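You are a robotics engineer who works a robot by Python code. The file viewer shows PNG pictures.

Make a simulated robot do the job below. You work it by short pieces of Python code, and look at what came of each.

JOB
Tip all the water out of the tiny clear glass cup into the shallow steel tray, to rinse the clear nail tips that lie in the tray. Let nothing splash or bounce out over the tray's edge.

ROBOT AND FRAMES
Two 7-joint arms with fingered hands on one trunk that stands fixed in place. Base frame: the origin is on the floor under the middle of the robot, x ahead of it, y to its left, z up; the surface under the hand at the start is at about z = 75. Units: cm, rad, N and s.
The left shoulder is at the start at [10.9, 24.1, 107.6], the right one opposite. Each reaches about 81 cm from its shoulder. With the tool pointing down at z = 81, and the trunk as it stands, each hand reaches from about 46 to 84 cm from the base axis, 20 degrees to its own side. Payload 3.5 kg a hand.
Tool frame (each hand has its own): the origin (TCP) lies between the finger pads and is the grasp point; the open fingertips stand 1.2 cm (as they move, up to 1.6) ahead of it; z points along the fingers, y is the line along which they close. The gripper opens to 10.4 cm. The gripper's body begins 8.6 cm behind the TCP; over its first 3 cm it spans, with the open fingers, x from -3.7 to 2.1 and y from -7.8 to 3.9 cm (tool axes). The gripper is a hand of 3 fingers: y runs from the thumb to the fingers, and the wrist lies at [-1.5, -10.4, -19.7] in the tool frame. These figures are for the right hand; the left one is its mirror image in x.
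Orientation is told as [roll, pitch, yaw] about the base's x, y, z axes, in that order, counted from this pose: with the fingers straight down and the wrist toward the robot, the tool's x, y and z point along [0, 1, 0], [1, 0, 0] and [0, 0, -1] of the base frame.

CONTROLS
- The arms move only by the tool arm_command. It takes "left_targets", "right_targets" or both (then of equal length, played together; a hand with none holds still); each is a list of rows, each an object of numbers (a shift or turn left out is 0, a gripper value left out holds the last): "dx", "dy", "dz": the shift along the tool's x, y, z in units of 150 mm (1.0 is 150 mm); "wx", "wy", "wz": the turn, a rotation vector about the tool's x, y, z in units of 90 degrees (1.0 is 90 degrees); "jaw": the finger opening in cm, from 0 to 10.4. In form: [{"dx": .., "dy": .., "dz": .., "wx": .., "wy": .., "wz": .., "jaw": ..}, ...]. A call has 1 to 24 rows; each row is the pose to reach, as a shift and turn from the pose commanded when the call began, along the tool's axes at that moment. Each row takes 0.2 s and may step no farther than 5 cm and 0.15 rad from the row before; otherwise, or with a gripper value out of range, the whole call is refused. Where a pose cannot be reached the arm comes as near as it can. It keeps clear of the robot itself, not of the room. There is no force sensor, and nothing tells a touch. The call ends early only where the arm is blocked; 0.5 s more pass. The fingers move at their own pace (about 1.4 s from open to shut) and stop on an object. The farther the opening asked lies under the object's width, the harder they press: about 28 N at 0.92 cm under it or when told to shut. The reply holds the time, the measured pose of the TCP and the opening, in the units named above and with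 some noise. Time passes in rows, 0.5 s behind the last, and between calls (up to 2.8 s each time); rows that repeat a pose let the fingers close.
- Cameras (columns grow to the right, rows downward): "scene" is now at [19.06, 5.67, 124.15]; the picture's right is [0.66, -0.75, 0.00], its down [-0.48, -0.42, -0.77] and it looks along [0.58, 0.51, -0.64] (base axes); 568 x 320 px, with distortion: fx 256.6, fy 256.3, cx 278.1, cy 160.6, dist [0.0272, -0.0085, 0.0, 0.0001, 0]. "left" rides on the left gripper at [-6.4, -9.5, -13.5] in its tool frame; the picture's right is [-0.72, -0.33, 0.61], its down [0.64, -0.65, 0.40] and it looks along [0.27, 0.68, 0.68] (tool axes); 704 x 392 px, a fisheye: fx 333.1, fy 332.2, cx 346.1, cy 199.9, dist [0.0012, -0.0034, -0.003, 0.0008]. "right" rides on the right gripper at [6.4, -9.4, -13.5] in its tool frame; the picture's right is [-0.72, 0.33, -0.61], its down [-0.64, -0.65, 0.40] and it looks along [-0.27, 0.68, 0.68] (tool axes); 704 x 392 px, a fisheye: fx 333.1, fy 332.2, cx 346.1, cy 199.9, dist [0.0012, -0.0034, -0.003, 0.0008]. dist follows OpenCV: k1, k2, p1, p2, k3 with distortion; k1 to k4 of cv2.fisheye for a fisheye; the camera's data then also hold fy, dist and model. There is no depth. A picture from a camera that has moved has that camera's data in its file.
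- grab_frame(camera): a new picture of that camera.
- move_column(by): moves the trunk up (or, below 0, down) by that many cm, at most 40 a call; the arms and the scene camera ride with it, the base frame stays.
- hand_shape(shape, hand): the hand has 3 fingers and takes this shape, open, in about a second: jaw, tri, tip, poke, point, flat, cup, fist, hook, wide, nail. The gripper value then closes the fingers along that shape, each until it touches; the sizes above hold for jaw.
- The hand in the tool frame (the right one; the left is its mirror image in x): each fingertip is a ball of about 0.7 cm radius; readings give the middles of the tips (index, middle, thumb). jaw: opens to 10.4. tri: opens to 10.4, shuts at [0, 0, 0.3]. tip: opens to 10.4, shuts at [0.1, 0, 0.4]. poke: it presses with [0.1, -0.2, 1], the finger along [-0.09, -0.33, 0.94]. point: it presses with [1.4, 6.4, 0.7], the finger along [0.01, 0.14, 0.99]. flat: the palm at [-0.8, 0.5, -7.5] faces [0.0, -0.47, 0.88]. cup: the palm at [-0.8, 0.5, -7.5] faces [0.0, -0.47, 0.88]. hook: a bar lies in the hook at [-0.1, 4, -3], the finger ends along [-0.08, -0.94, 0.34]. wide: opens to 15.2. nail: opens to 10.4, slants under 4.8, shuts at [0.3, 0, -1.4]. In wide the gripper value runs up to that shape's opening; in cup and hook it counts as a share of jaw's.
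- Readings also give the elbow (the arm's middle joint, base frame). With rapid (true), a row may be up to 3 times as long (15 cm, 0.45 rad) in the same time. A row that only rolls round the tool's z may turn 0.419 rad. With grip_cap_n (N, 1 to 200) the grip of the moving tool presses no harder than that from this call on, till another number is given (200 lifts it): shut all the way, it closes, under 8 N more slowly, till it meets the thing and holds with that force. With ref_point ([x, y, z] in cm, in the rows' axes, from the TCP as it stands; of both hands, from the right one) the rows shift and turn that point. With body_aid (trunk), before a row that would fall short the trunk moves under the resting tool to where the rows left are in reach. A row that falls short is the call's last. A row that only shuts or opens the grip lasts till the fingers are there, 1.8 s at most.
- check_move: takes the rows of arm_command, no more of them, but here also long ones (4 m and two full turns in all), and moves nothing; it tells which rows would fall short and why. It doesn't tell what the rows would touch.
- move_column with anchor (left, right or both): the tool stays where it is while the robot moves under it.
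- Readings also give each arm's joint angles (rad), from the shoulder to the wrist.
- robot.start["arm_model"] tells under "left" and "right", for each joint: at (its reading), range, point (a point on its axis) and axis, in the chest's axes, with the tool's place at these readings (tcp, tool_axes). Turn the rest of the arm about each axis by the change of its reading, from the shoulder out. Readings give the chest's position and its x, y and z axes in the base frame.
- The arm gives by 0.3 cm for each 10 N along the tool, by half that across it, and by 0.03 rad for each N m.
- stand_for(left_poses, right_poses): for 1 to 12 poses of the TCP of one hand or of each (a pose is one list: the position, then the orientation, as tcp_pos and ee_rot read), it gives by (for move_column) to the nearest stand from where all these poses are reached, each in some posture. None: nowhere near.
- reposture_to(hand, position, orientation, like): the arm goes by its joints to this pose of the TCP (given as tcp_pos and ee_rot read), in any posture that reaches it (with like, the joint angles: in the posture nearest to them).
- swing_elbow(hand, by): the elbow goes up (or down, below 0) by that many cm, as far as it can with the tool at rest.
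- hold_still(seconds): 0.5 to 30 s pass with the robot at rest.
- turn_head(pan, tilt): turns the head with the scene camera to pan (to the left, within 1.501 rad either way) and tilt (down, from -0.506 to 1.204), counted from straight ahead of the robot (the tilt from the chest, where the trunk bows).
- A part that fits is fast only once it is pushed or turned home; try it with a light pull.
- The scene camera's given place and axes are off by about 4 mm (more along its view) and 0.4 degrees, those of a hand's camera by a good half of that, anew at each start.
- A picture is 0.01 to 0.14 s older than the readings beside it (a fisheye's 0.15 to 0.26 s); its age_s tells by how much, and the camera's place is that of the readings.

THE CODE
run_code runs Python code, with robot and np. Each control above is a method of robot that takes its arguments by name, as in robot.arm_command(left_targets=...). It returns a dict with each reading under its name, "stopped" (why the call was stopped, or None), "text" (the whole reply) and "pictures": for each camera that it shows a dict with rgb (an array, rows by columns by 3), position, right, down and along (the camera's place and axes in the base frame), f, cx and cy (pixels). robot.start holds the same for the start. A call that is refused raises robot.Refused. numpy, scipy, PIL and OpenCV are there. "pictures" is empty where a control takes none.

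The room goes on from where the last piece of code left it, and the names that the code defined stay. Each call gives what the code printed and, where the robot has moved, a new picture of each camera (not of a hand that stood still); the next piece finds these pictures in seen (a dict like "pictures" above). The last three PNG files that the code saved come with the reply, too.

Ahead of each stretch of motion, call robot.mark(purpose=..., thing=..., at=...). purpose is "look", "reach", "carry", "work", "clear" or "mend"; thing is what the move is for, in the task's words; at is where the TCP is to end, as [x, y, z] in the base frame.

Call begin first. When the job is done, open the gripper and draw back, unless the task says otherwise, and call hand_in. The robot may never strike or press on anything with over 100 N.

Request:
begin()

```text
The code runs in /workdir/runs/start0.
clock: 0.0
left_tcp_pos: [33.55, 45.76, 106.64]
left_ee_rot: [0.0, -0.001, 0.0]
left_grip_width: 10.36
left_shape: jaw
left_fingertips: [[-0.59, 5.82, 0.31], [1.13, 5.87, 0.51], [-0.01, -5.91, 0.25]]
left_joint angles: [-0.099, 1.312, 1.386, 2.169, 1.667, -1.957, 0.374]
left_elbow: [9.54, 53.72, 102.94]
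right_tcp_pos: [54.8, 5.76, 105.73]
right_ee_rot: [0.0, 0.001, 0.0]
right_grip_width: 10.36
right_shape: jaw
right_fingertips: [[0.66, 5.8, 0.32], [-1.08, 5.89, 0.36], [0.04, -5.94, 0.19]]
right_joint angles: [2.297, 0.049, -1.55, 1.443, -1.742, 1.562, -1.749]
right_elbow: [37.73, -22.7, 121.4]
trunk travel left (down, up): [-17.5, 57.9]
chest position: [8.84, 0.02, 108.1]
chest axes: [[0.9685, 0.0004, -0.2489], [-0.0004, 1.0, 0.0], [0.2489, 0.0001, 0.9685]]
head pan, tilt: [0.716, 0.689]
at 0 s; pictures: scene, right, left
```

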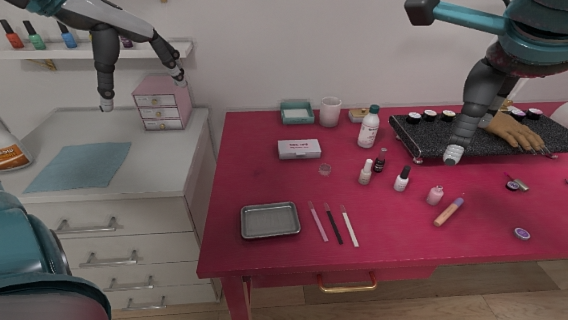

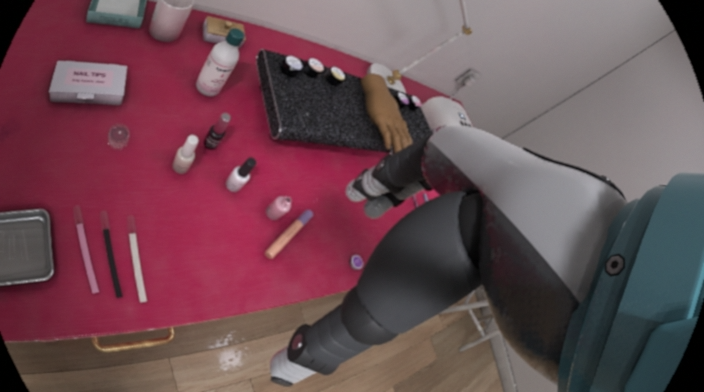

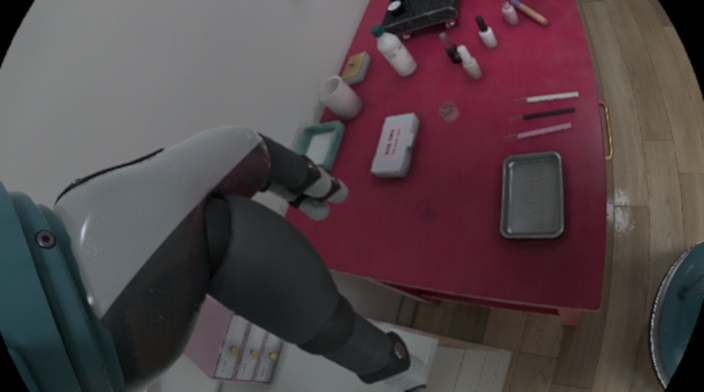

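```python
import numpy as np, cv2
from PIL import Image
s=robot.start
print(s.keys())
for k,v in s['pictures'].items():
    print(k,{a:(b if a!='rgb' else b.shape) for a,b in v.items()})
print(s['arm_model'])
def crop(p,box,sc,name):
    im=Image.fromarray(p['rgb']).crop(box)
    im=im.resize((int(im.width*sc),int(im.height*sc)),Image.BICUBIC)
    im.save(name)
P0=s['pictures']
crop(P0['scene'],(220,90,420,270),5,'a.png')
crop(P0['right'],(0,40,260,320),4,'b.png')
crop(P0['left'],(360,20,620,260),4,'c.png')
```

```text
dict_keys(['stopped', 'text', 'clock', 'left_tcp_pos', 'left_ee_rot', 'left_grip_width', 'left_shape', 'left_fingertips', 'left_joint angles', 'left_elbow', 'right_tcp_pos', 'right_ee_rot', 'right_grip_width', 'right_shape', 'right_fingertips', 'right_joint angles', 'right_elbow', 'trunk travel left (down, up)', 'chest position', 'chest axes', 'head pan, tilt', 'pictures', 'arm_model'])
scene {'position': array([ 19.06,   5.67, 124.15]), 'right': array([ 0.6564, -0.7544,  0.    ]), 'down': array([-0.48  , -0.4176, -0.7715]), 'along': array([ 0.582 ,  0.5064, -0.6363]), 'f': 256.6, 'cx': 278.1, 'cy': 160.6, 'fy': 256.3, 'dist': array([ 0.0272, -0.0085,  0.    ,  0.0001,  0.    ]), 'model': 'radial', 'age_s': 0.035, 'rgb': (320, 568, 3)}
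right {'position': array([ 45.5 ,  12.27, 119.21]), 'right': array([ 0.3258, -0.7202,  0.6126]), 'down': array([-0.6522, -0.6402, -0.4058]), 'along': array([ 0.6844, -0.2673, -0.6783]), 'f': 333.1, 'cx': 346.1, 'cy': 199.9, 'fy': 332.2, 'dist': array([ 0.0012, -0.0034, -0.003 ,  0.0008]), 'model': 'fisheye', 'age_s': 0.208, 'rgb': (392, 704, 3)}
left {'position': array([ 24.05,  39.25, 120.18]), 'right': array([-0.3247, -0.7197, -0.6136]), 'down': array([-0.653 ,  0.64  , -0.4051]), 'along': array([ 0.6843,  0.2691, -0.6777]), 'f': 333.1, 'cx': 346.1, 'cy': 199.9, 'fy': 332.2, 'dist': array([ 0.0012, -0.0034, -0.003 ,  0.0008]), 'model': 'fisheye', 'age_s': 0.221, 'rgb': (392, 704, 3)}
{'left': {'at': [-0.09948, 1.31319, 1.38509, 2.16997, 1.66749, -1.95634, 0.3735], 'range': [[-1.15192, 2.96706], [-0.40143, 2.56563], [-2.56563, 2.56563], [0.03491, 2.51327], [-2.86234, 2.86234], [-2.00713, 2.00713], [-3.00197, 3.00197]], 'point': [[2.0, 17.35, 0.0], [2.0, 24.05, 0.0], [1.77, 32.8, -2.29], [2.04, 53.94, -4.98], [4.6, 53.62, 4.01], [9.22, 47.21, 21.22], [13.52, 47.21, 17.79]], 'axis': [[0.0, -1.0, 0.0], [0.9951, 0.0, -0.0993], [0.0253, -0.967, 0.2536], [0.9602, -0.047, -0.2753], [-0.2439, 0.3385, -0.9088], [-0.2279, -0.9309, -0.2856], [-0.7817, 0.0001, 0.6236]], 'slides': [False, False, False, False, False, False, False], 'tcp': [24.24, 45.7, 4.72], 'tool_axes': [[0.0004, 1.0, 0.0003], [0.9685, -0.0004, 0.249], [0.249, 0.0002, -0.9685]]}, 'right': {'at': [2.29633, 0.04887, -1.54968, 1.44304, -1.74219, 1.56137, -1.74847], 'range': [[-1.15192, 2.96706], [-0.40143, 2.56563], [-2.56563, 2.56563], [0.03491, 2.51327], [-2.86234, 2.86234], [-2.00713, 2.00713], [-3.00197, 3.00197]], 'point': [[2.0, -17.35, 0.0], [2.0, -24.05, 0.0], [8.76, -24.49, 6.0], [24.6, -22.66, 20.13], [27.77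, -14.4, 23.18], [30.0, 4.24, 25.68], [34.3, 4.24, 22.25]], 'axis': [[0.0, -1.0, 0.0], [0.6635, 0.0, -0.7481], [0.7472, -0.0489, 0.6627], [-0.6642, -0.0211, 0.7473], [0.1176, 0.9842, 0.1323], [-0.6141, 0.1768, -0.7691], [0.7814, 0.0, -0.624]], 'slides': [False, False, False, False, False, False, False], 'tcp': [45.02, 5.75, 9.17], 'tool_axes': [[0.0001, 1.0, 0.0001], [0.9686, -0.0001, 0.2486], [0.2486, 0.0001, -0.9686]]}}
at 0 s; pictures: a.png, b.png, c.png
```

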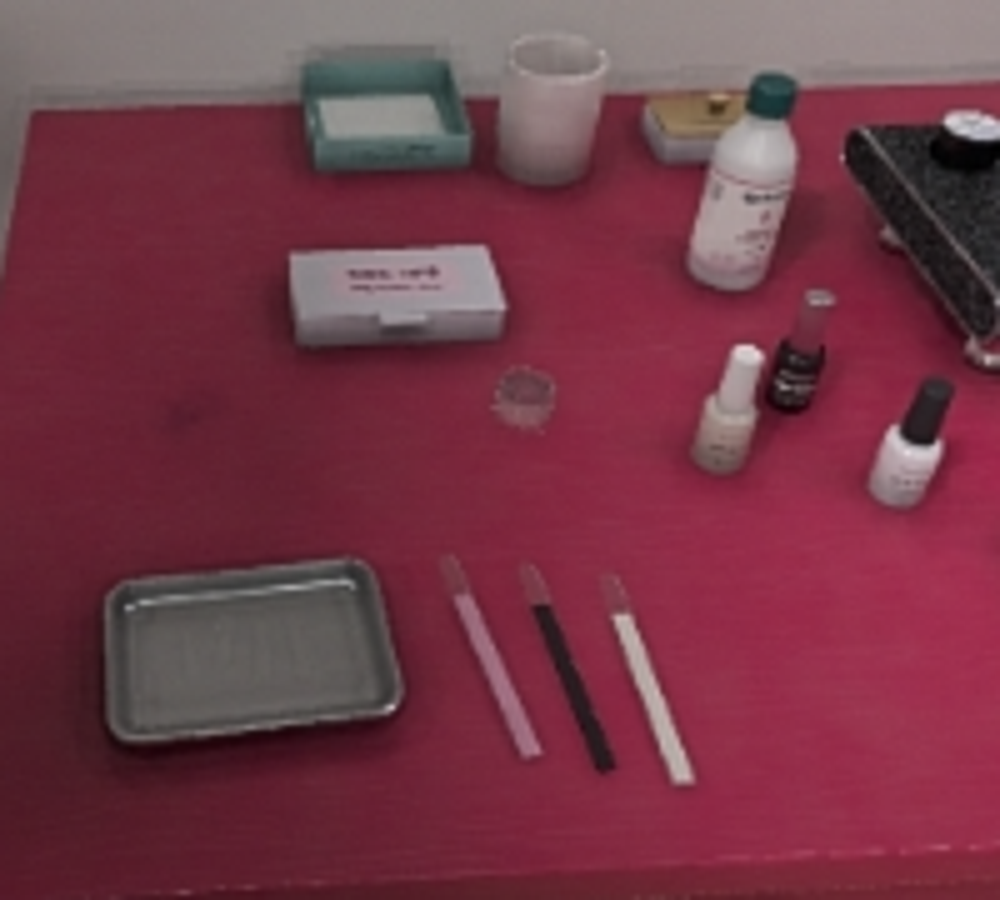

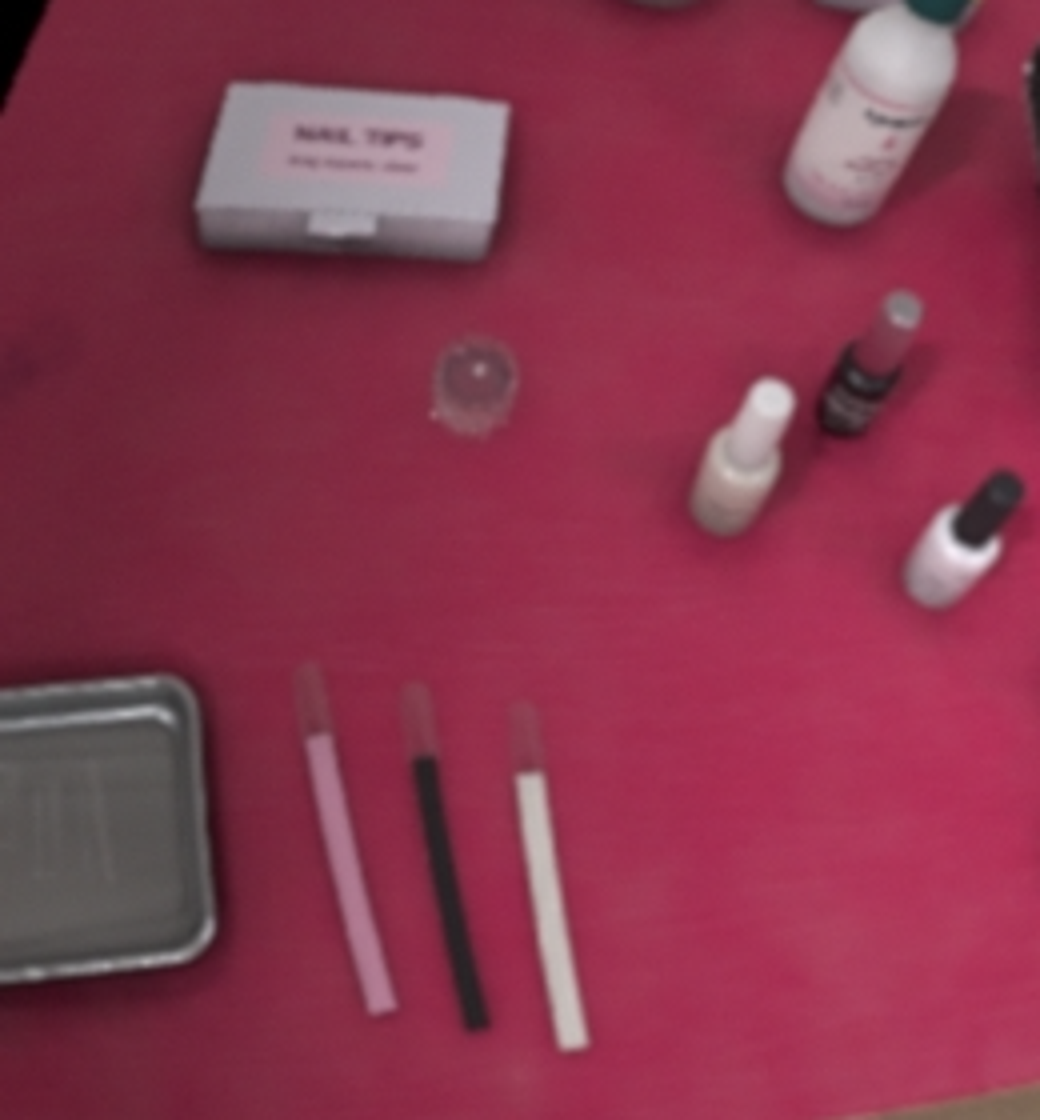

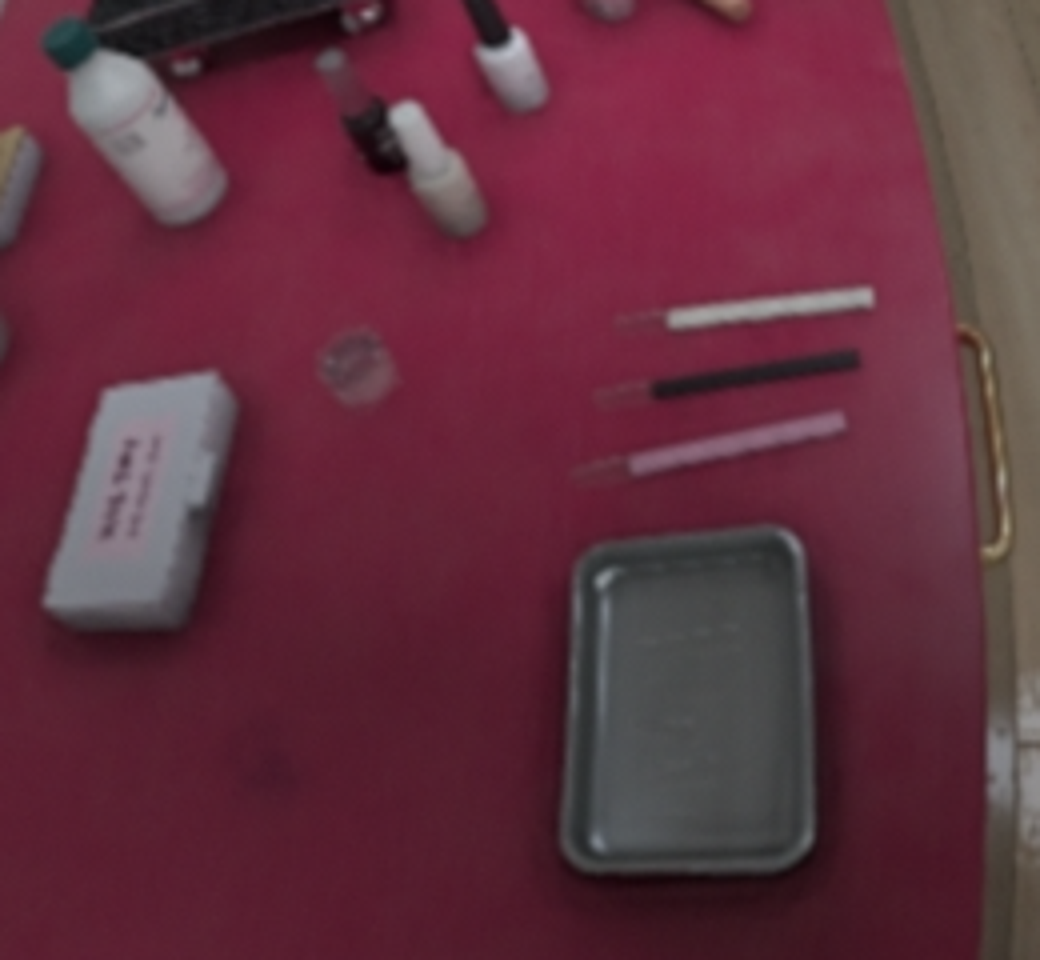

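```python
from scipy.spatial.transform import Rotation as Rot
def ray(p,u,v):
    K=np.array([[p['f'],0,p['cx']],[0,p['fy'],p['cy']],[0,0,1.]])
    pt=np.array([[[u,v]]],float)
    if p['model']=='fisheye': n=cv2.fisheye.undistortPoints(pt,K,np.array(p['dist'],float))[0,0]
    else: n=cv2.undistortPoints(pt,K,np.array(p['dist'],float))[0,0]
    d=n[0]*p['right']+n[1]*p['down']+p['along']
    return np.array(p['position'],float),d/np.linalg.norm(d)
def proj(p,X):
    X=np.atleast_2d(X).astype(float)-p['position']
    c=np.stack([X@p['right'],X@p['down'],X@p['along']],1)
    K=np.array([[p['f'],0,p['cx']],[0,p['fy'],p['cy']],[0,0,1.]])
    if p['model']=='fisheye': o=cv2.fisheye.projectPoints(c[None],np.zeros(3),np.zeros(3),K,np.array(p['dist'],float))[0]
    else: o=cv2.projectPoints(c,np.zeros(3),np.zeros(3),K,np.array(p['dist'],float))[0]
    return o.reshape(-1,2)
def onz(p,u,v,z):
    o,d=ray(p,u,v); return o+d*(z-o[2])/d[2]
def tri(obs):
    A=np.zeros((3,3));b=np.zeros(3);rs=[]
    for p,u,v in obs:
        o,d=ray(p,u,v);M=np.eye(3)-np.outer(d,d);A+=M;b+=M@o;rs.append((o,M))
    X=np.linalg.solve(A,b)
    return X,[round(float(np.linalg.norm(M@(X-o))),2) for o,M in rs]
def avg(cam,n=8):
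    fs=[robot.grab_frame(camera=cam)['pictures'][cam] for i in range(n)]
    p=dict(fs[-1]); p['rgb']=np.mean([f['rgb'].astype(float) for f in fs],0).clip(0,255).astype(np.uint8)
    p['flt']=np.mean([f['rgb'].astype(float) for f in fs],0)
    for k in ['position','right','down','along']: p[k]=np.mean([f[k] for f in fs],0)
    return p
A0={c:avg(c,6) for c in ['scene','right','left']}
def zoom(p,c,h,sc,name=None,gain=1.0,pts=None,w=None):
    w=w or h
    x0,y0=int(c[0]-w),int(c[1]-h)
    src=p.get('flt',p['rgb']).astype(np.float32)
    M=np.array([[sc,0,(-x0+.5)*sc-.5],[0,sc,(-y0+.5)*sc-.5]],float)
    im=cv2.warpAffine(src,M,(int(2*w*sc),int(2*h*sc)),flags=cv2.INTER_CUBIC)
    im=np.ascontiguousarray((im*gain).clip(0,255).astype(np.uint8))
    st=5 if h<=30 else (10 if h<=70 else 20)
    for x in range(x0,x0+2*w):
        if x%st==0:
            X=int((x-x0+.5)*sc);cv2.line(im,(X,0),(X,8),(255,255,0),1);cv2.putText(im,str(x),(X-12,20),0,.35,(255,255,0),1)
    for y in range(y0,y0+2*h):
        if y%st==0:
            Y=int((y-y0+.5)*sc);cv2.line(im,(0,Y),(8,Y),(255,255,0),1);cv2.putText(im,str(y),(10,Y+4),0,.35,(255,255,0),1)
    if pts is not None:
        for q in proj(p,pts):
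            if np.all(np.abs(q)<5000): cv2.circle(im,(int((q[0]-x0+.5)*sc),int((q[1]-y0+.5)*sc)),1,(0,255,0),-1)
    if name: Image.fromarray(im).save(name)
    return im
ims=[zoom(A0['scene'],(325,169),16,16,gain=1.7),zoom(A0['right'],(119,136),20,12.8,gain=1.7),zoom(A0['left'],(449,111),20,12.8,gain=2)]
Image.fromarray(np.hstack(ims)).save('a.png')
def Z(b,sc,x,y): return (b[0]+(x+.5)/sc-.5,b[1]+(y+.5)/sc-.5)
S=lambda x,y:(A0['scene'],*Z((220,90),5,x,y)); R_=lambda x,y:(A0['right'],*Z((0,40),4,x,y)); L=lambda x,y:(A0['left'],*Z((360,20),4,x,y))
for n,o in dict(white_end=[S(683,782),R_(573,1048),L(873,297)],black_end=[S(604,770),R_(478,1028),L(859,359)],pink_end=[S(531,756),R_(382,1012),L(845,421)],
  white_top=[S(622,614),R_(530,772),L(668,319)],pink_top=[S(463,596),R_(319,737),L(630,465)],
  cup=[S(525,398),R_(475,385),L(357,367)],
  b1top=[S(746,353),R_(771,397),L(405,113)],b2top=[S(820,298),R_(902,310),L(331,63)],bigtop=[S(773,82),L(68,38)],b3top=[S(937,386),R_(1003,487)],
  boxFR=[S(505,305),R_(497,222),L(219,372)],boxFL=[S(294,314),R_(196,207),L(177,598)],boxBR=[S(487,245),R_(510,102),L(105,388)],boxBL=[S(290,252),R_(230,84),L(44,602)]).items():
    print(n,*tri(o))
print(robot.grab_frame(camera='scene')['text'])
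```

```text
white_end [52.51544189 13.10437366 75.69859405] [0.28, 0.16, 0.4]
black_end [51.02437793 15.89108986 75.4837758 ] [0.27, 0.2, 0.39]
pink_end [49.39639165 18.5805188  75.62207865] [0.3, 0.16, 0.39]
white_top [58.83161556 19.63826411 75.58110707] [0.24, 0.08, 0.31]
pink_top [54.71745622 25.91265889 75.5338559 ] [0.31, 0.1, 0.32]
cup [67.48347228 30.8888418  76.96964015] [0.26, 0.07, 0.22]
b1top [71.57903128 21.25262556 82.91048527] [0.21, 0.02, 0.22]
b2top [78.73782131 20.55824785 82.61798385] [0.27, 0.08, 0.19]
bigtop [87.72642379 28.92504987 88.78048472] [0.36, 0.36]
b3top [74.94001378 13.2125481  83.37091619] [0.09, 0.09]
boxFR [72.55481944 35.64315027 77.9306487 ] [0.41, 0.2, 0.31]
boxFL [63.3325011  44.00394504 78.29147378] [0.5, 0.24, 0.52]
boxBR [77.25615437 40.23989271 77.87666849] [0.28, 0.16, 0.15]
boxBL [68.31828986 48.86946947 78.03808462] [0.32, 0.27, 0.14]
taken
at 0 s; pictures: a.png
```

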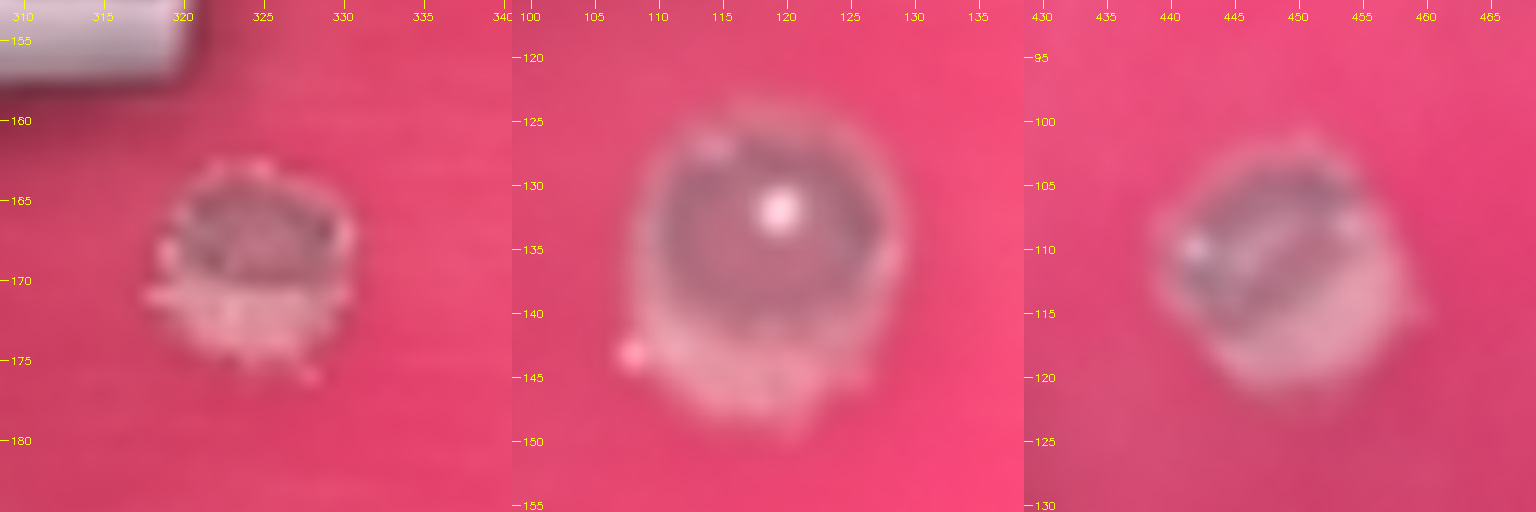

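```python
def ortho(p,z,x0,x1,y0,y1,res=20,gain=1.5):
    xs=np.arange(x1,x0,-1/res);ys=np.arange(y1,y0,-1/res)
    XX,YY=np.meshgrid(xs,ys,indexing='ij')
    uv=proj(p,np.stack([XX.ravel(),YY.ravel(),np.full(XX.size,z)],1)).reshape(*XX.shape,2).astype(np.float32)
    im=cv2.remap(p.get('flt',p['rgb']).astype(np.float32),uv[...,0],uv[...,1],cv2.INTER_CUBIC)
    im=np.ascontiguousarray((im*gain).clip(0,255).astype(np.uint8))
    st=5 if res<40 else 1
    for x in range(int(np.ceil(x0)),int(x1)+1):
        if x%st==0:
            Y=int((x1-x)*res);cv2.line(im,(0,Y),(10,Y),(255,255,0),1);cv2.putText(im,str(x),(12,Y+4),0,.4,(255,255,0),1)
            for y in range(int(np.ceil(y0)),int(y1)+1):
                if y%st==0: cv2.circle(im,(int((y1-y)*res),Y),1,(255,255,0),-1)
    for y in range(int(np.ceil(y0)),int(y1)+1):
        if y%st==0:
            X=int((y1-y)*res);cv2.line(im,(X,0),(X,10),(255,255,0),1);cv2.putText(im,str(y),(X-8,22),0,.4,(255,255,0),1)
    return im
Image.fromarray(ortho(A0['left'],75.3,28,95,0,62,16,1.8)).save('a.png')
Image.fromarray(ortho(A0['scene'],75.3,28,95,0,62,16,1.6)).save('b.png')
ims=[zoom(A0['scene'],(270,220),32,10,gain=1.8,w=36),zoom(A0['left'],(532,196),53,640/106,gain=2.3,w=45)]
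Image.fromarray(np.hstack([i[:636] for i in ims])).save('c.png')
```

```text
at 0 s; pictures: a.png, b.png, c.png
```

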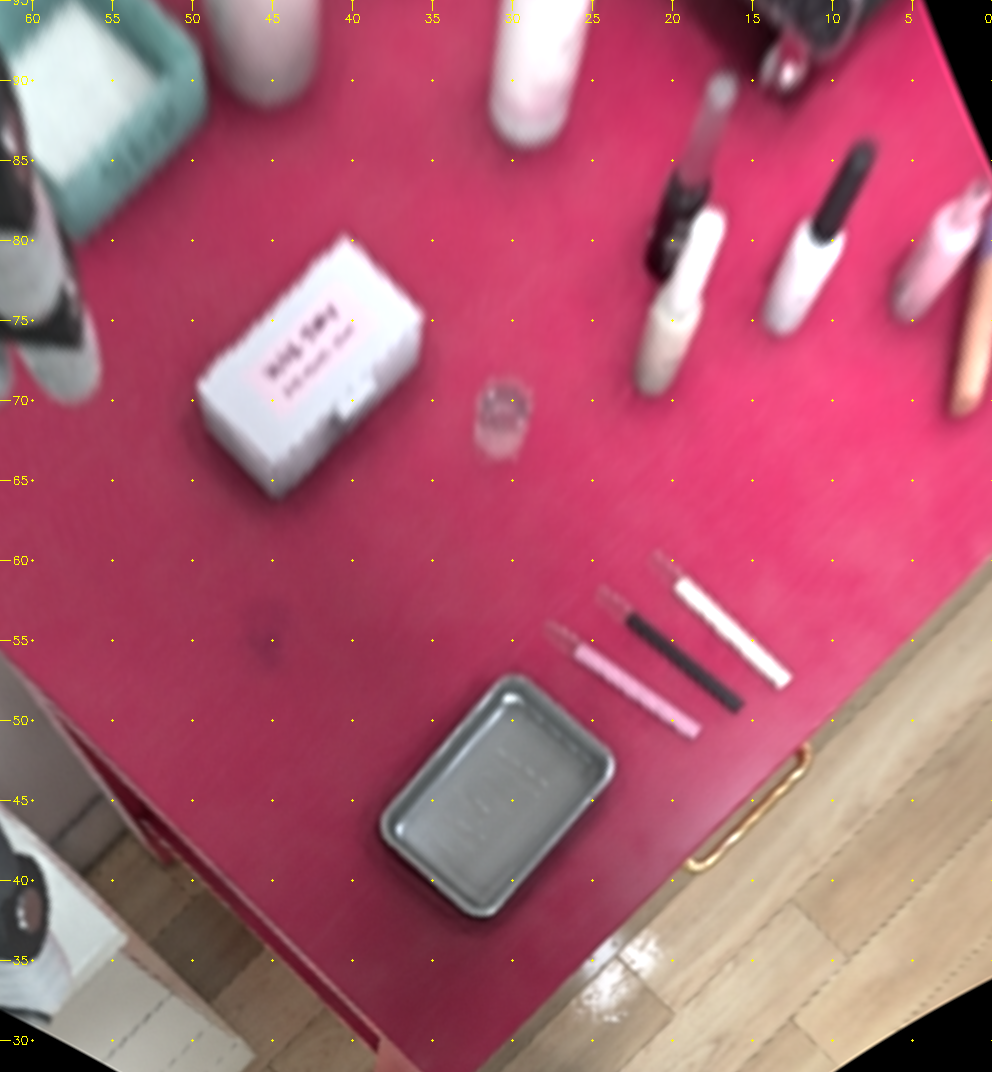

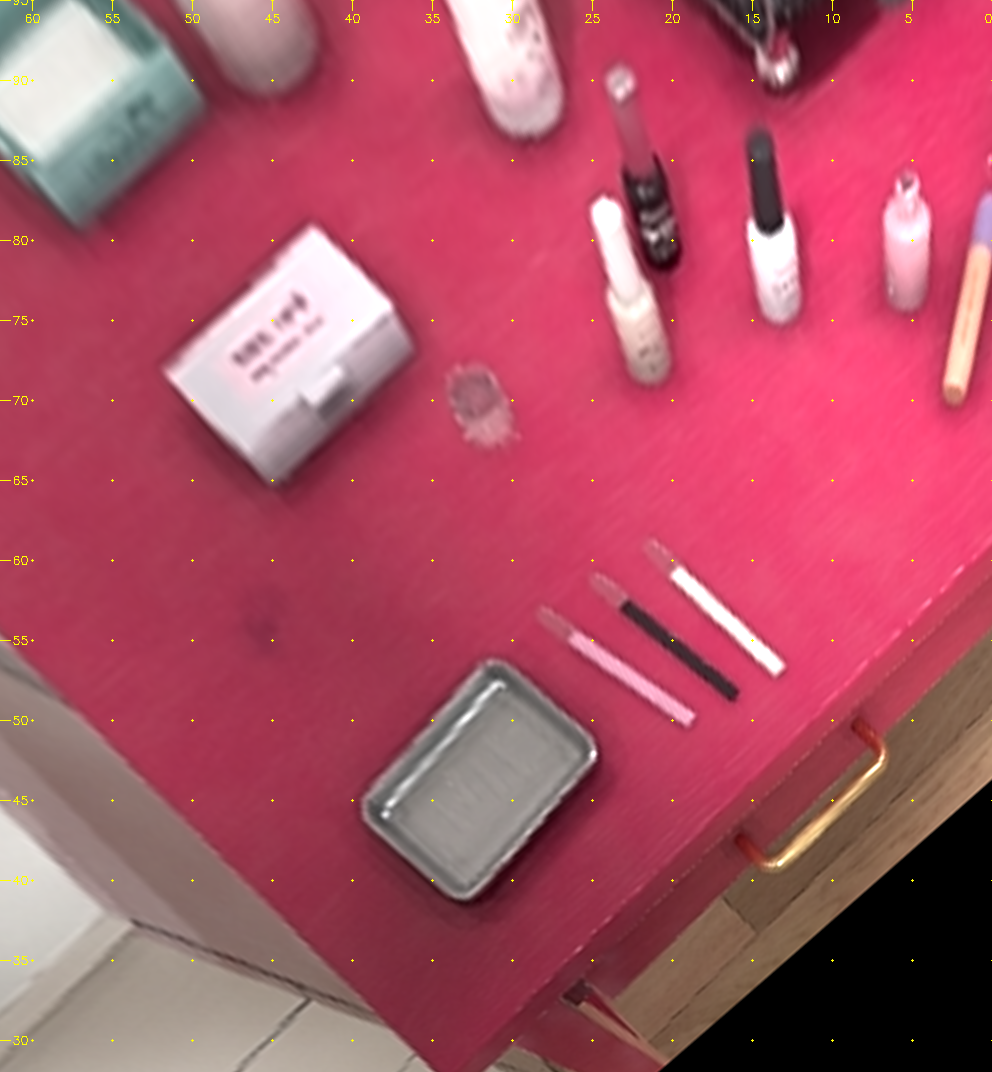

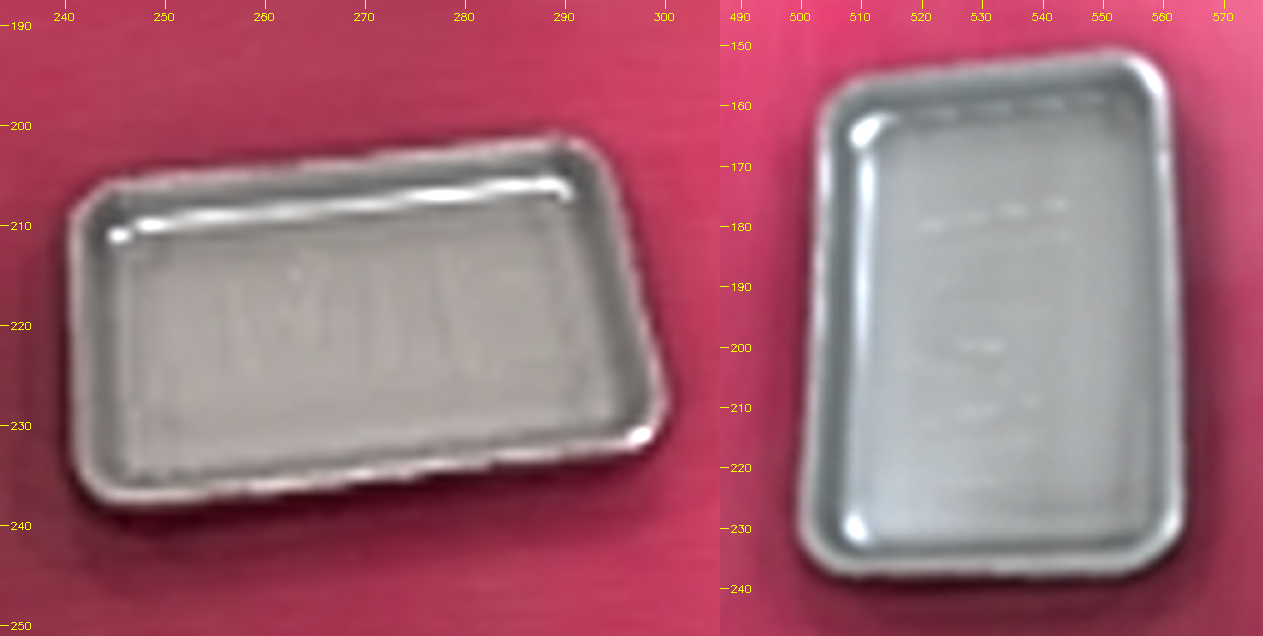

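```python
from scipy.optimize import least_squares
obs=dict(white_end=[S(683,782),R_(573,1048),L(873,297)],black_end=[S(604,770),R_(478,1028),L(859,359)],pink_end=[S(531,756),R_(382,1012),L(845,421)],
  white_top=[S(622,614),R_(530,772),L(668,319)],pink_top=[S(463,596),R_(319,737),L(630,465)],black_top=[S(541,605),R_(424,757),L(653,390)],
  b1top=[S(746,353),R_(771,397),L(405,113)],b2top=[S(820,298),R_(902,310),L(331,63)],
  boxBR=[S(487,245),R_(510,102),L(105,388)],boxBL=[S(290,252),R_(230,84),L(44,602)],boxFR=[S(505,305),R_(497,222),L(219,372)],
  label=[S(394,273),R_(359,136),L(118,490)])
names=list(obs);cams=['scene','right','left']
def adj(p,d):
    q=dict(p);Rm=Rot.from_rotvec(d[3:]).as_matrix()
    q['position']=p['position']+d[:3]
    for k in ['right','down','along']: q[k]=Rm@p[k]
    return q
sig={'scene':(0.3,np.radians(.3)),'right':(0.17,np.radians(.2)),'left':(0.17,np.radians(.2))}
def res(x):
    C={c:adj(A0[c],x[6*i:6*i+6]) for i,c in enumerate(cams)};r=[]
    for i,c in enumerate(cams): r+=list(x[6*i:6*i+3]/sig[c][0])+list(x[6*i+3:6*i+6]/sig[c][1])
    for j,n in enumerate(names):
        X=x[18+3*j:21+3*j]
        for p,u,v in obs[n]:
            c=[k for k in cams if A0[k] is p][0]
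            r+=list((proj(C[c],X)[0]-[u,v])/0.5)
    return np.array(r)
x0=np.concatenate([np.zeros(18)]+[tri(obs[n])[0] for n in names])
so=least_squares(res,x0,loss='soft_l1');print(so.cost,np.round(so.x[:18].reshape(3,6),4))
for j,n in enumerate(names): print(n,np.round(so.x[18+3*j:21+3*j],2))
C0={c:adj(A0[c],so.x[6*i:6*i+6]) for i,c in enumerate(cams)}
print('water centre',tri([(C0['scene'],324.6,167.1),(C0['right'],118.7,133.8),(C0['left'],447.5,109)]))
def circ(c,r,z,n=40): 
    t=np.linspace(0,2*np.pi,n,endpoint=False);return np.stack([c[0]+r*np.cos(t),c[1]+r*np.sin(t),np.full(n,z)],1)
def showcup(c,r0,r1,z0,z1):
    pts=np.vstack([circ(c,r0,z0),circ(c,r1,z1)])
    ims=[zoom(C0['scene'],(325,169),16,16,gain=1.7,pts=pts),zoom(C0['right'],(119,136),20,12.8,gain=1.7,pts=pts),zoom(C0['left'],(449,111),20,12.8,gain=2,pts=pts)]
    Image.fromarray(np.hstack(ims)).save('a.png')
showcup((67.5,30.8),1.5,1.6,75.3,77.8)
```

```text
8.014912159968214 [[-2.030e-01 -1.372e-01 -4.180e-02 -1.800e-03  2.800e-03  3.100e-03]
 [-1.106e-01 -1.620e-02  2.102e-01  2.600e-03 -1.000e-04 -2.800e-03]
 [ 2.905e-01  5.950e-02 -1.664e-01 -1.000e-04  2.000e-04  4.900e-03]]
white_end [52.68 13.15 75.21]
black_end [51.18 15.96 75.02]
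pink_end [49.49 18.68 75.2 ]
white_top [59.05 19.79 75.09]
pink_top [54.84 26.1  75.11]
black_top [56.87 22.9  75.11]
b1top [72.11 21.44 82.31]
b2top [79.4  20.75 81.96]
boxBR [77.68 40.63 77.36]
boxBL [68.51 49.24 77.66]
boxFR [73.04 35.98 77.26]
label [71.46 43.36 77.2 ]
water centre (array([67.68045352, 31.12951664, 77.24538572]), [0.04, 0.06, 0.04])
at 0 s; pictures: a.png
```

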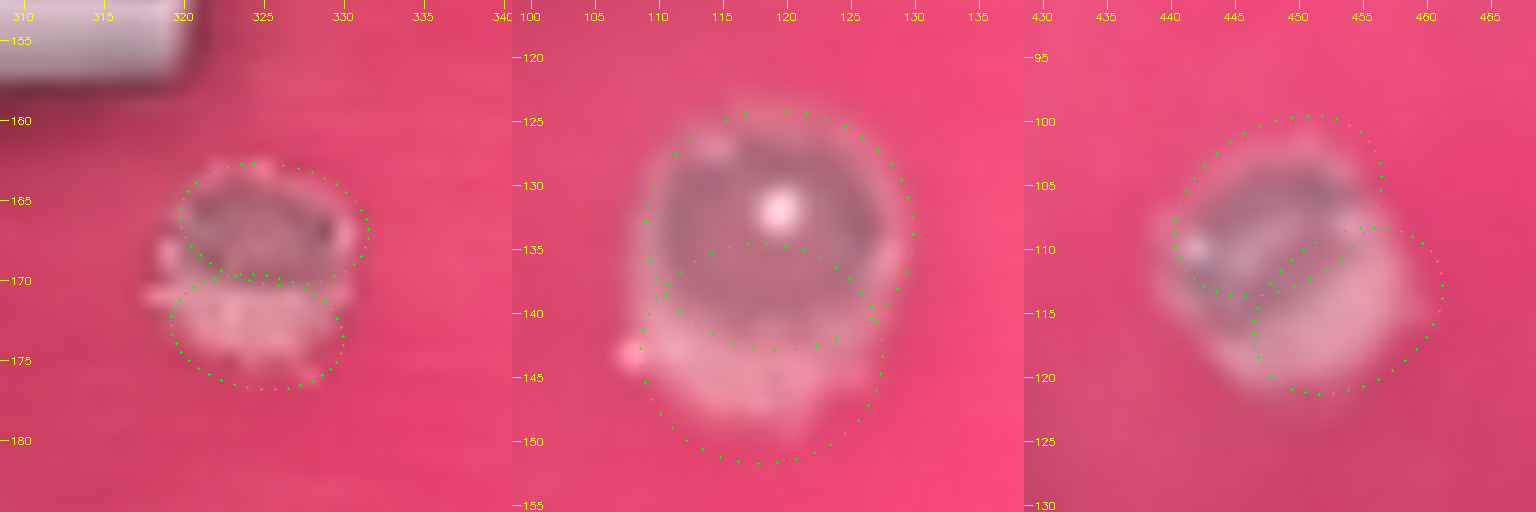

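```python
AM=s['arm_model']['left']
q0=np.array(AM['at']);rng=np.array(AM['range']);PT=np.array(AM['point']);AX=np.array(AM['axis']);AX/=np.linalg.norm(AX,axis=1)[:,None]
CH_p=np.array(s['chest position']);CH_R=np.array(s['chest axes']).T
R0=np.array([[0,1,0],[1,0,0],[0,0,-1.]]).T
def fk(q,dz=0,full=False):
    R=np.eye(3);t=np.zeros(3);pts=[];axs=[]
    for i in range(7):
        pts.append(R@PT[i]+t);axs.append(R@AX[i])
        Ri=Rot.from_rotvec(AX[i]*(q[i]-q0[i])).as_matrix()
        t=R@(PT[i]-Ri@PT[i])+t;R=R@Ri
    cp=CH_p+[0,0,dz]
    p=CH_R@(R@np.array(AM['tcp'])+t)+cp;Rt=CH_R@R@np.array(AM['tool_axes']).T
    if full: return p,Rt,np.array(pts)@CH_R.T+cp,np.array(axs)@CH_R.T
    return p,Rt
print(fk(q0,full=True))
def ik(p,R,q,dz=0,it=60):
    q=q.copy()
    for k in range(it):
        pp,RR,pts,axs=fk(q,dz,True)
        e=np.r_[(p-pp)/20,Rot.from_matrix(R@RR.T).as_rotvec()]
        J=np.vstack([np.cross(axs,pp-pts).T/20,axs.T])
        Jp=J.T@np.linalg.inv(J@J.T+1e-4*np.eye(6))
        lo=q-rng[:,0];hi=rng[:,1]-q
        g=np.clip(.5-lo,0,None)-np.clip(.5-hi,0,None)
        dq=Jp@e+(np.eye(7)-Jp@J)@g*.3
        dq*=min(1,.3/np.abs(dq).max())
        q=np.clip(q+dq,rng[:,0],rng[:,1])
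        if np.abs(dq).max()<2e-3: break
    return q,np.linalg.norm(e)
def Rhand(yaw,tilt):
    # tilt>0: the palm leans to the left (+y at yaw 0) of the TCP
    return Rot.from_euler('z',yaw,degrees=True).as_matrix()@Rot.from_euler('x',-tilt,degrees=True).as_matrix()@R0
CUP=np.array([67.7,31.1,76.5]);TR=np.array([44.8,31.3,79.])
from scipy.spatial.transform import Slerp
def interp(a,b,n):
    sl=Slerp([0,1],Rot.from_matrix([a[1],b[1]]))
    return [(a[0]+(b[0]-a[0])*t,sl(t).as_matrix()) for t in np.linspace(0,1,n+1)[1:]]
def follow(path,q,dz=0):
    out=[];me=0
    for p,R in path:
        q,e=ik(p,R,q,dz,25);out.append(q);me=max(me,e)
    out=np.array(out)
    return out,me,np.minimum(out-rng[:,0],rng[:,1]-out).min(0)
np.set_printoptions(precision=2,suppress=True,linewidth=170)
st=fk(q0)
for sg in [1,-1]:
  for yg,yp in [(-30,-30),(0,0),(25,0),(25,25),(45,25),(45,45)]:
    g=(CUP,Rhand(yg,55*sg));a=(TR,Rhand(yp,55*sg));b=(TR,Rhand(yp,-62*sg))
    qa,e1,m1=follow(interp(st,g,10),q0)
    qb,e2,m2=follow(interp(g,a,6),qa[-1])
    qc,e3,m3=follow(interp(a,b,10),qb[-1])
    print(sg,yg,yp,'err',round(e1,2),round(e2,2),round(e3,2),'margin',np.minimum(m2,m3))
    for q in (qa[-1],qb[-1],qc[-1]): print('    ',q,'elbow',fk(q,0,True)[2][3],'wrist',fk(q,0,True)[2][5])
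```

```text
(array([ 33.472968,  45.730168, 106.637984]), array([[ 6.20700000e-05,  9.99968510e-01,  9.67700000e-05],
       [ 1.00000019e+00,  1.23000000e-05,  2.02750000e-04],
       [ 1.90990000e-04,  9.68500000e-05, -9.99968350e-01]]), array([[ 10.77006 ,  17.3708  , 107.6022  ],
       [ 10.76738 ,  24.0708  , 107.6022  ],
       [  9.971144,  32.820479, 105.441582],
       [  9.554642,  53.960318, 102.769114],
       [ 14.271741,  53.642241, 110.838745],
       [ 23.032344,  47.23581 , 126.356712],
       [ 26.343167,  47.237187, 121.964487]]), array([[ 4.00000000e-04, -1.00000000e+00,  0.00000000e+00],
       [ 9.38998908e-01,  3.88093603e-04, -3.43837913e-01],
       [ 8.80090396e-02, -9.66944190e-01,  2.39309399e-01],
       [ 8.61457596e-01, -4.66438434e-02, -5.05626095e-01],
       [-4.62555900e-01,  3.38313776e-01, -8.19471458e-01],
       [-2.91422889e-01, -9.30982211e-01, -2.19870432e-01],
       [-6.01882957e-01, -1.50325122e-04,  7.98548937e-01]]))
1 -30 -30 err 1.71 2.17 2.58 margin [0.   0.   0.81 0.   0.45 0.   0.  ]
     [-1.15  2.57  1.86  0.03  2.52 -1.67 -0.85] elbow [ 37.06  38.19 112.86] wrist [ 59.25  54.94 116.08]
     [-1.15  2.57  1.4   0.03  2.38 -2.01 -2.28] elbow [ 37.31  38.14 111.57] wrist [ 59.34  54.92 115.64]
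     [-1.15  2.57  1.16  0.03  2.34 -2.01 -3.  ] elbow [ 37.31  38.3  110.91] wrist [ 59.34  54.97 115.41]
1 0 0 err 1.35 1.19 0.33 margin [0.   0.   1.3  0.08 0.   0.   1.32]
     [-1.15  2.1   1.33  1.2   2.86 -0.54 -0.6 ] elbow [ 28.2   48.76 109.84] wrist [ 56.13  47.76 108.44]
     [-0.34  1.31  0.13  1.89  2.43 -0.49 -0.28] elbow [ 9.05 53.33 99.92] wrist [34.36 48.32 89.07]
     [-1.15  2.57  0.68  2.23  0.75 -2.    1.63] elbow [ 37.05  38.99 109.78] wrist [36.06 18.38 90.87]
1 25 0 err 1.43 1.57 0.33 margin [0.   0.   1.24 0.08 1.71 0.   0.  ]
     [-1.15  1.94  1.28  1.68 -0.51 -0.17  3.  ] elbow [ 24.08  51.26 109.01] wrist [ 50.05  41.54 105.21]
     [-0.52  1.89 -0.15  1.89  0.86  0.55  1.56] elbow [ 19.03  52.88 112.04] wrist [34.36 48.32 89.07]
     [-1.15  2.57  0.68  2.23  0.75 -2.    1.63] elbow [ 37.05  38.99 109.78] wrist [36.06 18.38 90.87]
1 25 25 err 1.43 1.16 0.47 margin [0.   0.   1.4  0.08 1.68 0.03 0.  ]
     [-1.15  1.94  1.28  1.68 -0.51 -0.17  3.  ] elbow [ 24.08  51.26 109.01] wrist [ 50.05  41.54 105.21]
     [-0.81  1.29  0.41  2.21 -0.16 -0.16  2.43] elbow [  5.82  53.4  101.8 ] wrist [28.15 42.31 89.07]
     [-1.15  2.57  0.76  1.93  1.19 -1.98  1.73] elbow [ 37.12  38.85 109.94] wrist [44.54 19.32 91.32]
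1 45 25 err 0.81 0.68 0.47 margin [0.   0.   1.64 0.08 1.68 0.03 0.  ]
     [-1.15  2.14  0.97  1.7  -0.21 -0.65  3.  ] elbow [ 28.94  48.28 109.03] wrist [50.45 35.3  96.7 ]
     [-0.81  1.29  0.41  2.21 -0.16 -0.16  2.43] elbow [  5.82  53.4  101.79] wrist [28.15 42.31 89.07]
     [-1.15  2.57  0.76  1.93  1.19 -1.98  1.73] elbow [ 37.12  38.85 109.94] wrist [44.54 19.32 91.32]
1 45 45 err 0.81 0.65 0.0 margin [0.   0.5  0.14 0.01 1.39 0.08 0.  ]
     [-1.15  2.14  0.97  1.7  -0.21 -0.65  3.  ] elbow [ 28.94  48.28 109.03] wrist [50.45 35.3  96.7 ]
     [-0.58  1.16  0.14  2.4  -0.28 -0.67  2.52] elbow [ 3.95 51.83 97.54] wrist [25.38 35.95 89.07]
     [ 1.96  0.25 -2.42  1.62  1.48 -1.92  1.71] elbow [ 40.49  29.64 109.58] wrist [49.23 12.11 89.59]
-1 -30 -30 err 0.17 0.01 0.04 margin [0.   0.02 1.89 0.   2.02 0.27 1.14]
     [-1.15  2.57  0.7   1.62  0.27 -1.05  1.09] elbow [ 37.07  38.95 109.82] wrist [51.64 24.66 90.67]
     [-1.11  2.39  0.48  2.51  0.01 -1.74  1.27] elbow [ 33.66  43.8  109.75] wrist [28.12 23.28 91.55]
     [-1.06  2.19  0.21  1.36  0.54  1.21  1.86] elbow [ 28.81  48.33 109.55] wrist [44.82 52.21 86.92]
-1 0 0 err 0.8 0.59 0.0 margin [0.   0.   1.73 0.08 0.66 0.1  1.33]
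     [-1.15  2.57  0.85  1.35  0.71 -1.4   1.11] elbow [ 37.18  38.71 110.13] wrist [58.07 26.83 95.79]
     [-1.14  2.57  0.69  2.28  0.72 -1.91  1.64] elbow [ 37.02  38.98 110.13] wrist [34.93 18.07 91.65]
     [-0.18  1.04  0.18  1.81  2.2  -0.75 -0.13] elbow [ 7.03 50.28 92.87] wrist [34.36 49.42 86.93]
-1 25 0 err 1.27 0.96 0.0 margin [0.   0.   1.7  0.08 0.66 0.1  1.33]
     [-1.15  2.57  0.87  1.02  1.05 -1.6   1.18] elbow [ 37.2   38.66 110.19] wrist [ 62.77  33.58 100.02]
     [-1.14  2.57  0.69  2.28  0.72 -1.91  1.64] elbow [ 37.02  38.98 110.13] wrist [34.93 18.07 91.65]
     [-0.18  1.04  0.18  1.81  2.2  -0.75 -0.13] elbow [ 7.03 50.28 92.87] wrist [34.36 49.42 86.93]
-1 25 25 err 1.27 1.02 0.14 margin [0.   0.   1.7  0.08 1.71 0.09 0.92]
     [-1.15  2.57  0.87  1.02  1.05 -1.6   1.18] elbow [ 37.2   38.66 110.19] wrist [ 62.77  33.58 100.02]
     [-1.15  2.57  0.78  2.    1.15 -1.92  1.76] elbow [ 37.13  38.82 109.98] wrist [42.94 18.37 91.77]
     [-0.63  1.15  0.29  2.14  0.74 -0.03  1.5 ] elbow [ 3.53 51.93 98.14] wrist [27.68 43.31 86.92]
-1 45 25 err 1.59 1.27 0.14 margin [0.   0.   1.72 0.08 1.58 0.09 0.92]
     [-1.15  2.57  0.84  0.69  1.33 -1.72  1.2 ] elbow [ 37.18  38.71 110.12] wrist [ 64.38  41.58 104.2 ]
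     [-1.15  2.57  0.78  2.    1.15 -1.92  1.76] elbow [ 37.13  38.82 109.98] wrist [42.94 18.37 91.77]
     [-0.63  1.15  0.29  2.14  0.74 -0.03  1.5 ] elbow [ 3.53 51.93 98.14] wrist [27.68 43.31 86.92]
-1 45 45 err 1.59 1.32 0.22 margin [0.   0.   1.73 0.01 1.44 0.09 0.36]
     [-1.15  2.57  0.84  0.69  1.33 -1.72  1.2 ] elbow [ 37.18  38.71 110.12] wrist [ 64.38  41.58 104.2 ]
     [-1.15  2.57  0.79  1.75  1.42 -1.91  1.82] elbow [ 37.14  38.79 110.01] wrist [49.39 20.98 92.23]
     [-0.56  0.98  0.15  2.34 -0.36 -0.5   2.51] elbow [ 0.73 49.36 94.26] wrist [24.61 36.73 86.92]
at 0 s; pictures: none, as the robot has not moved
```

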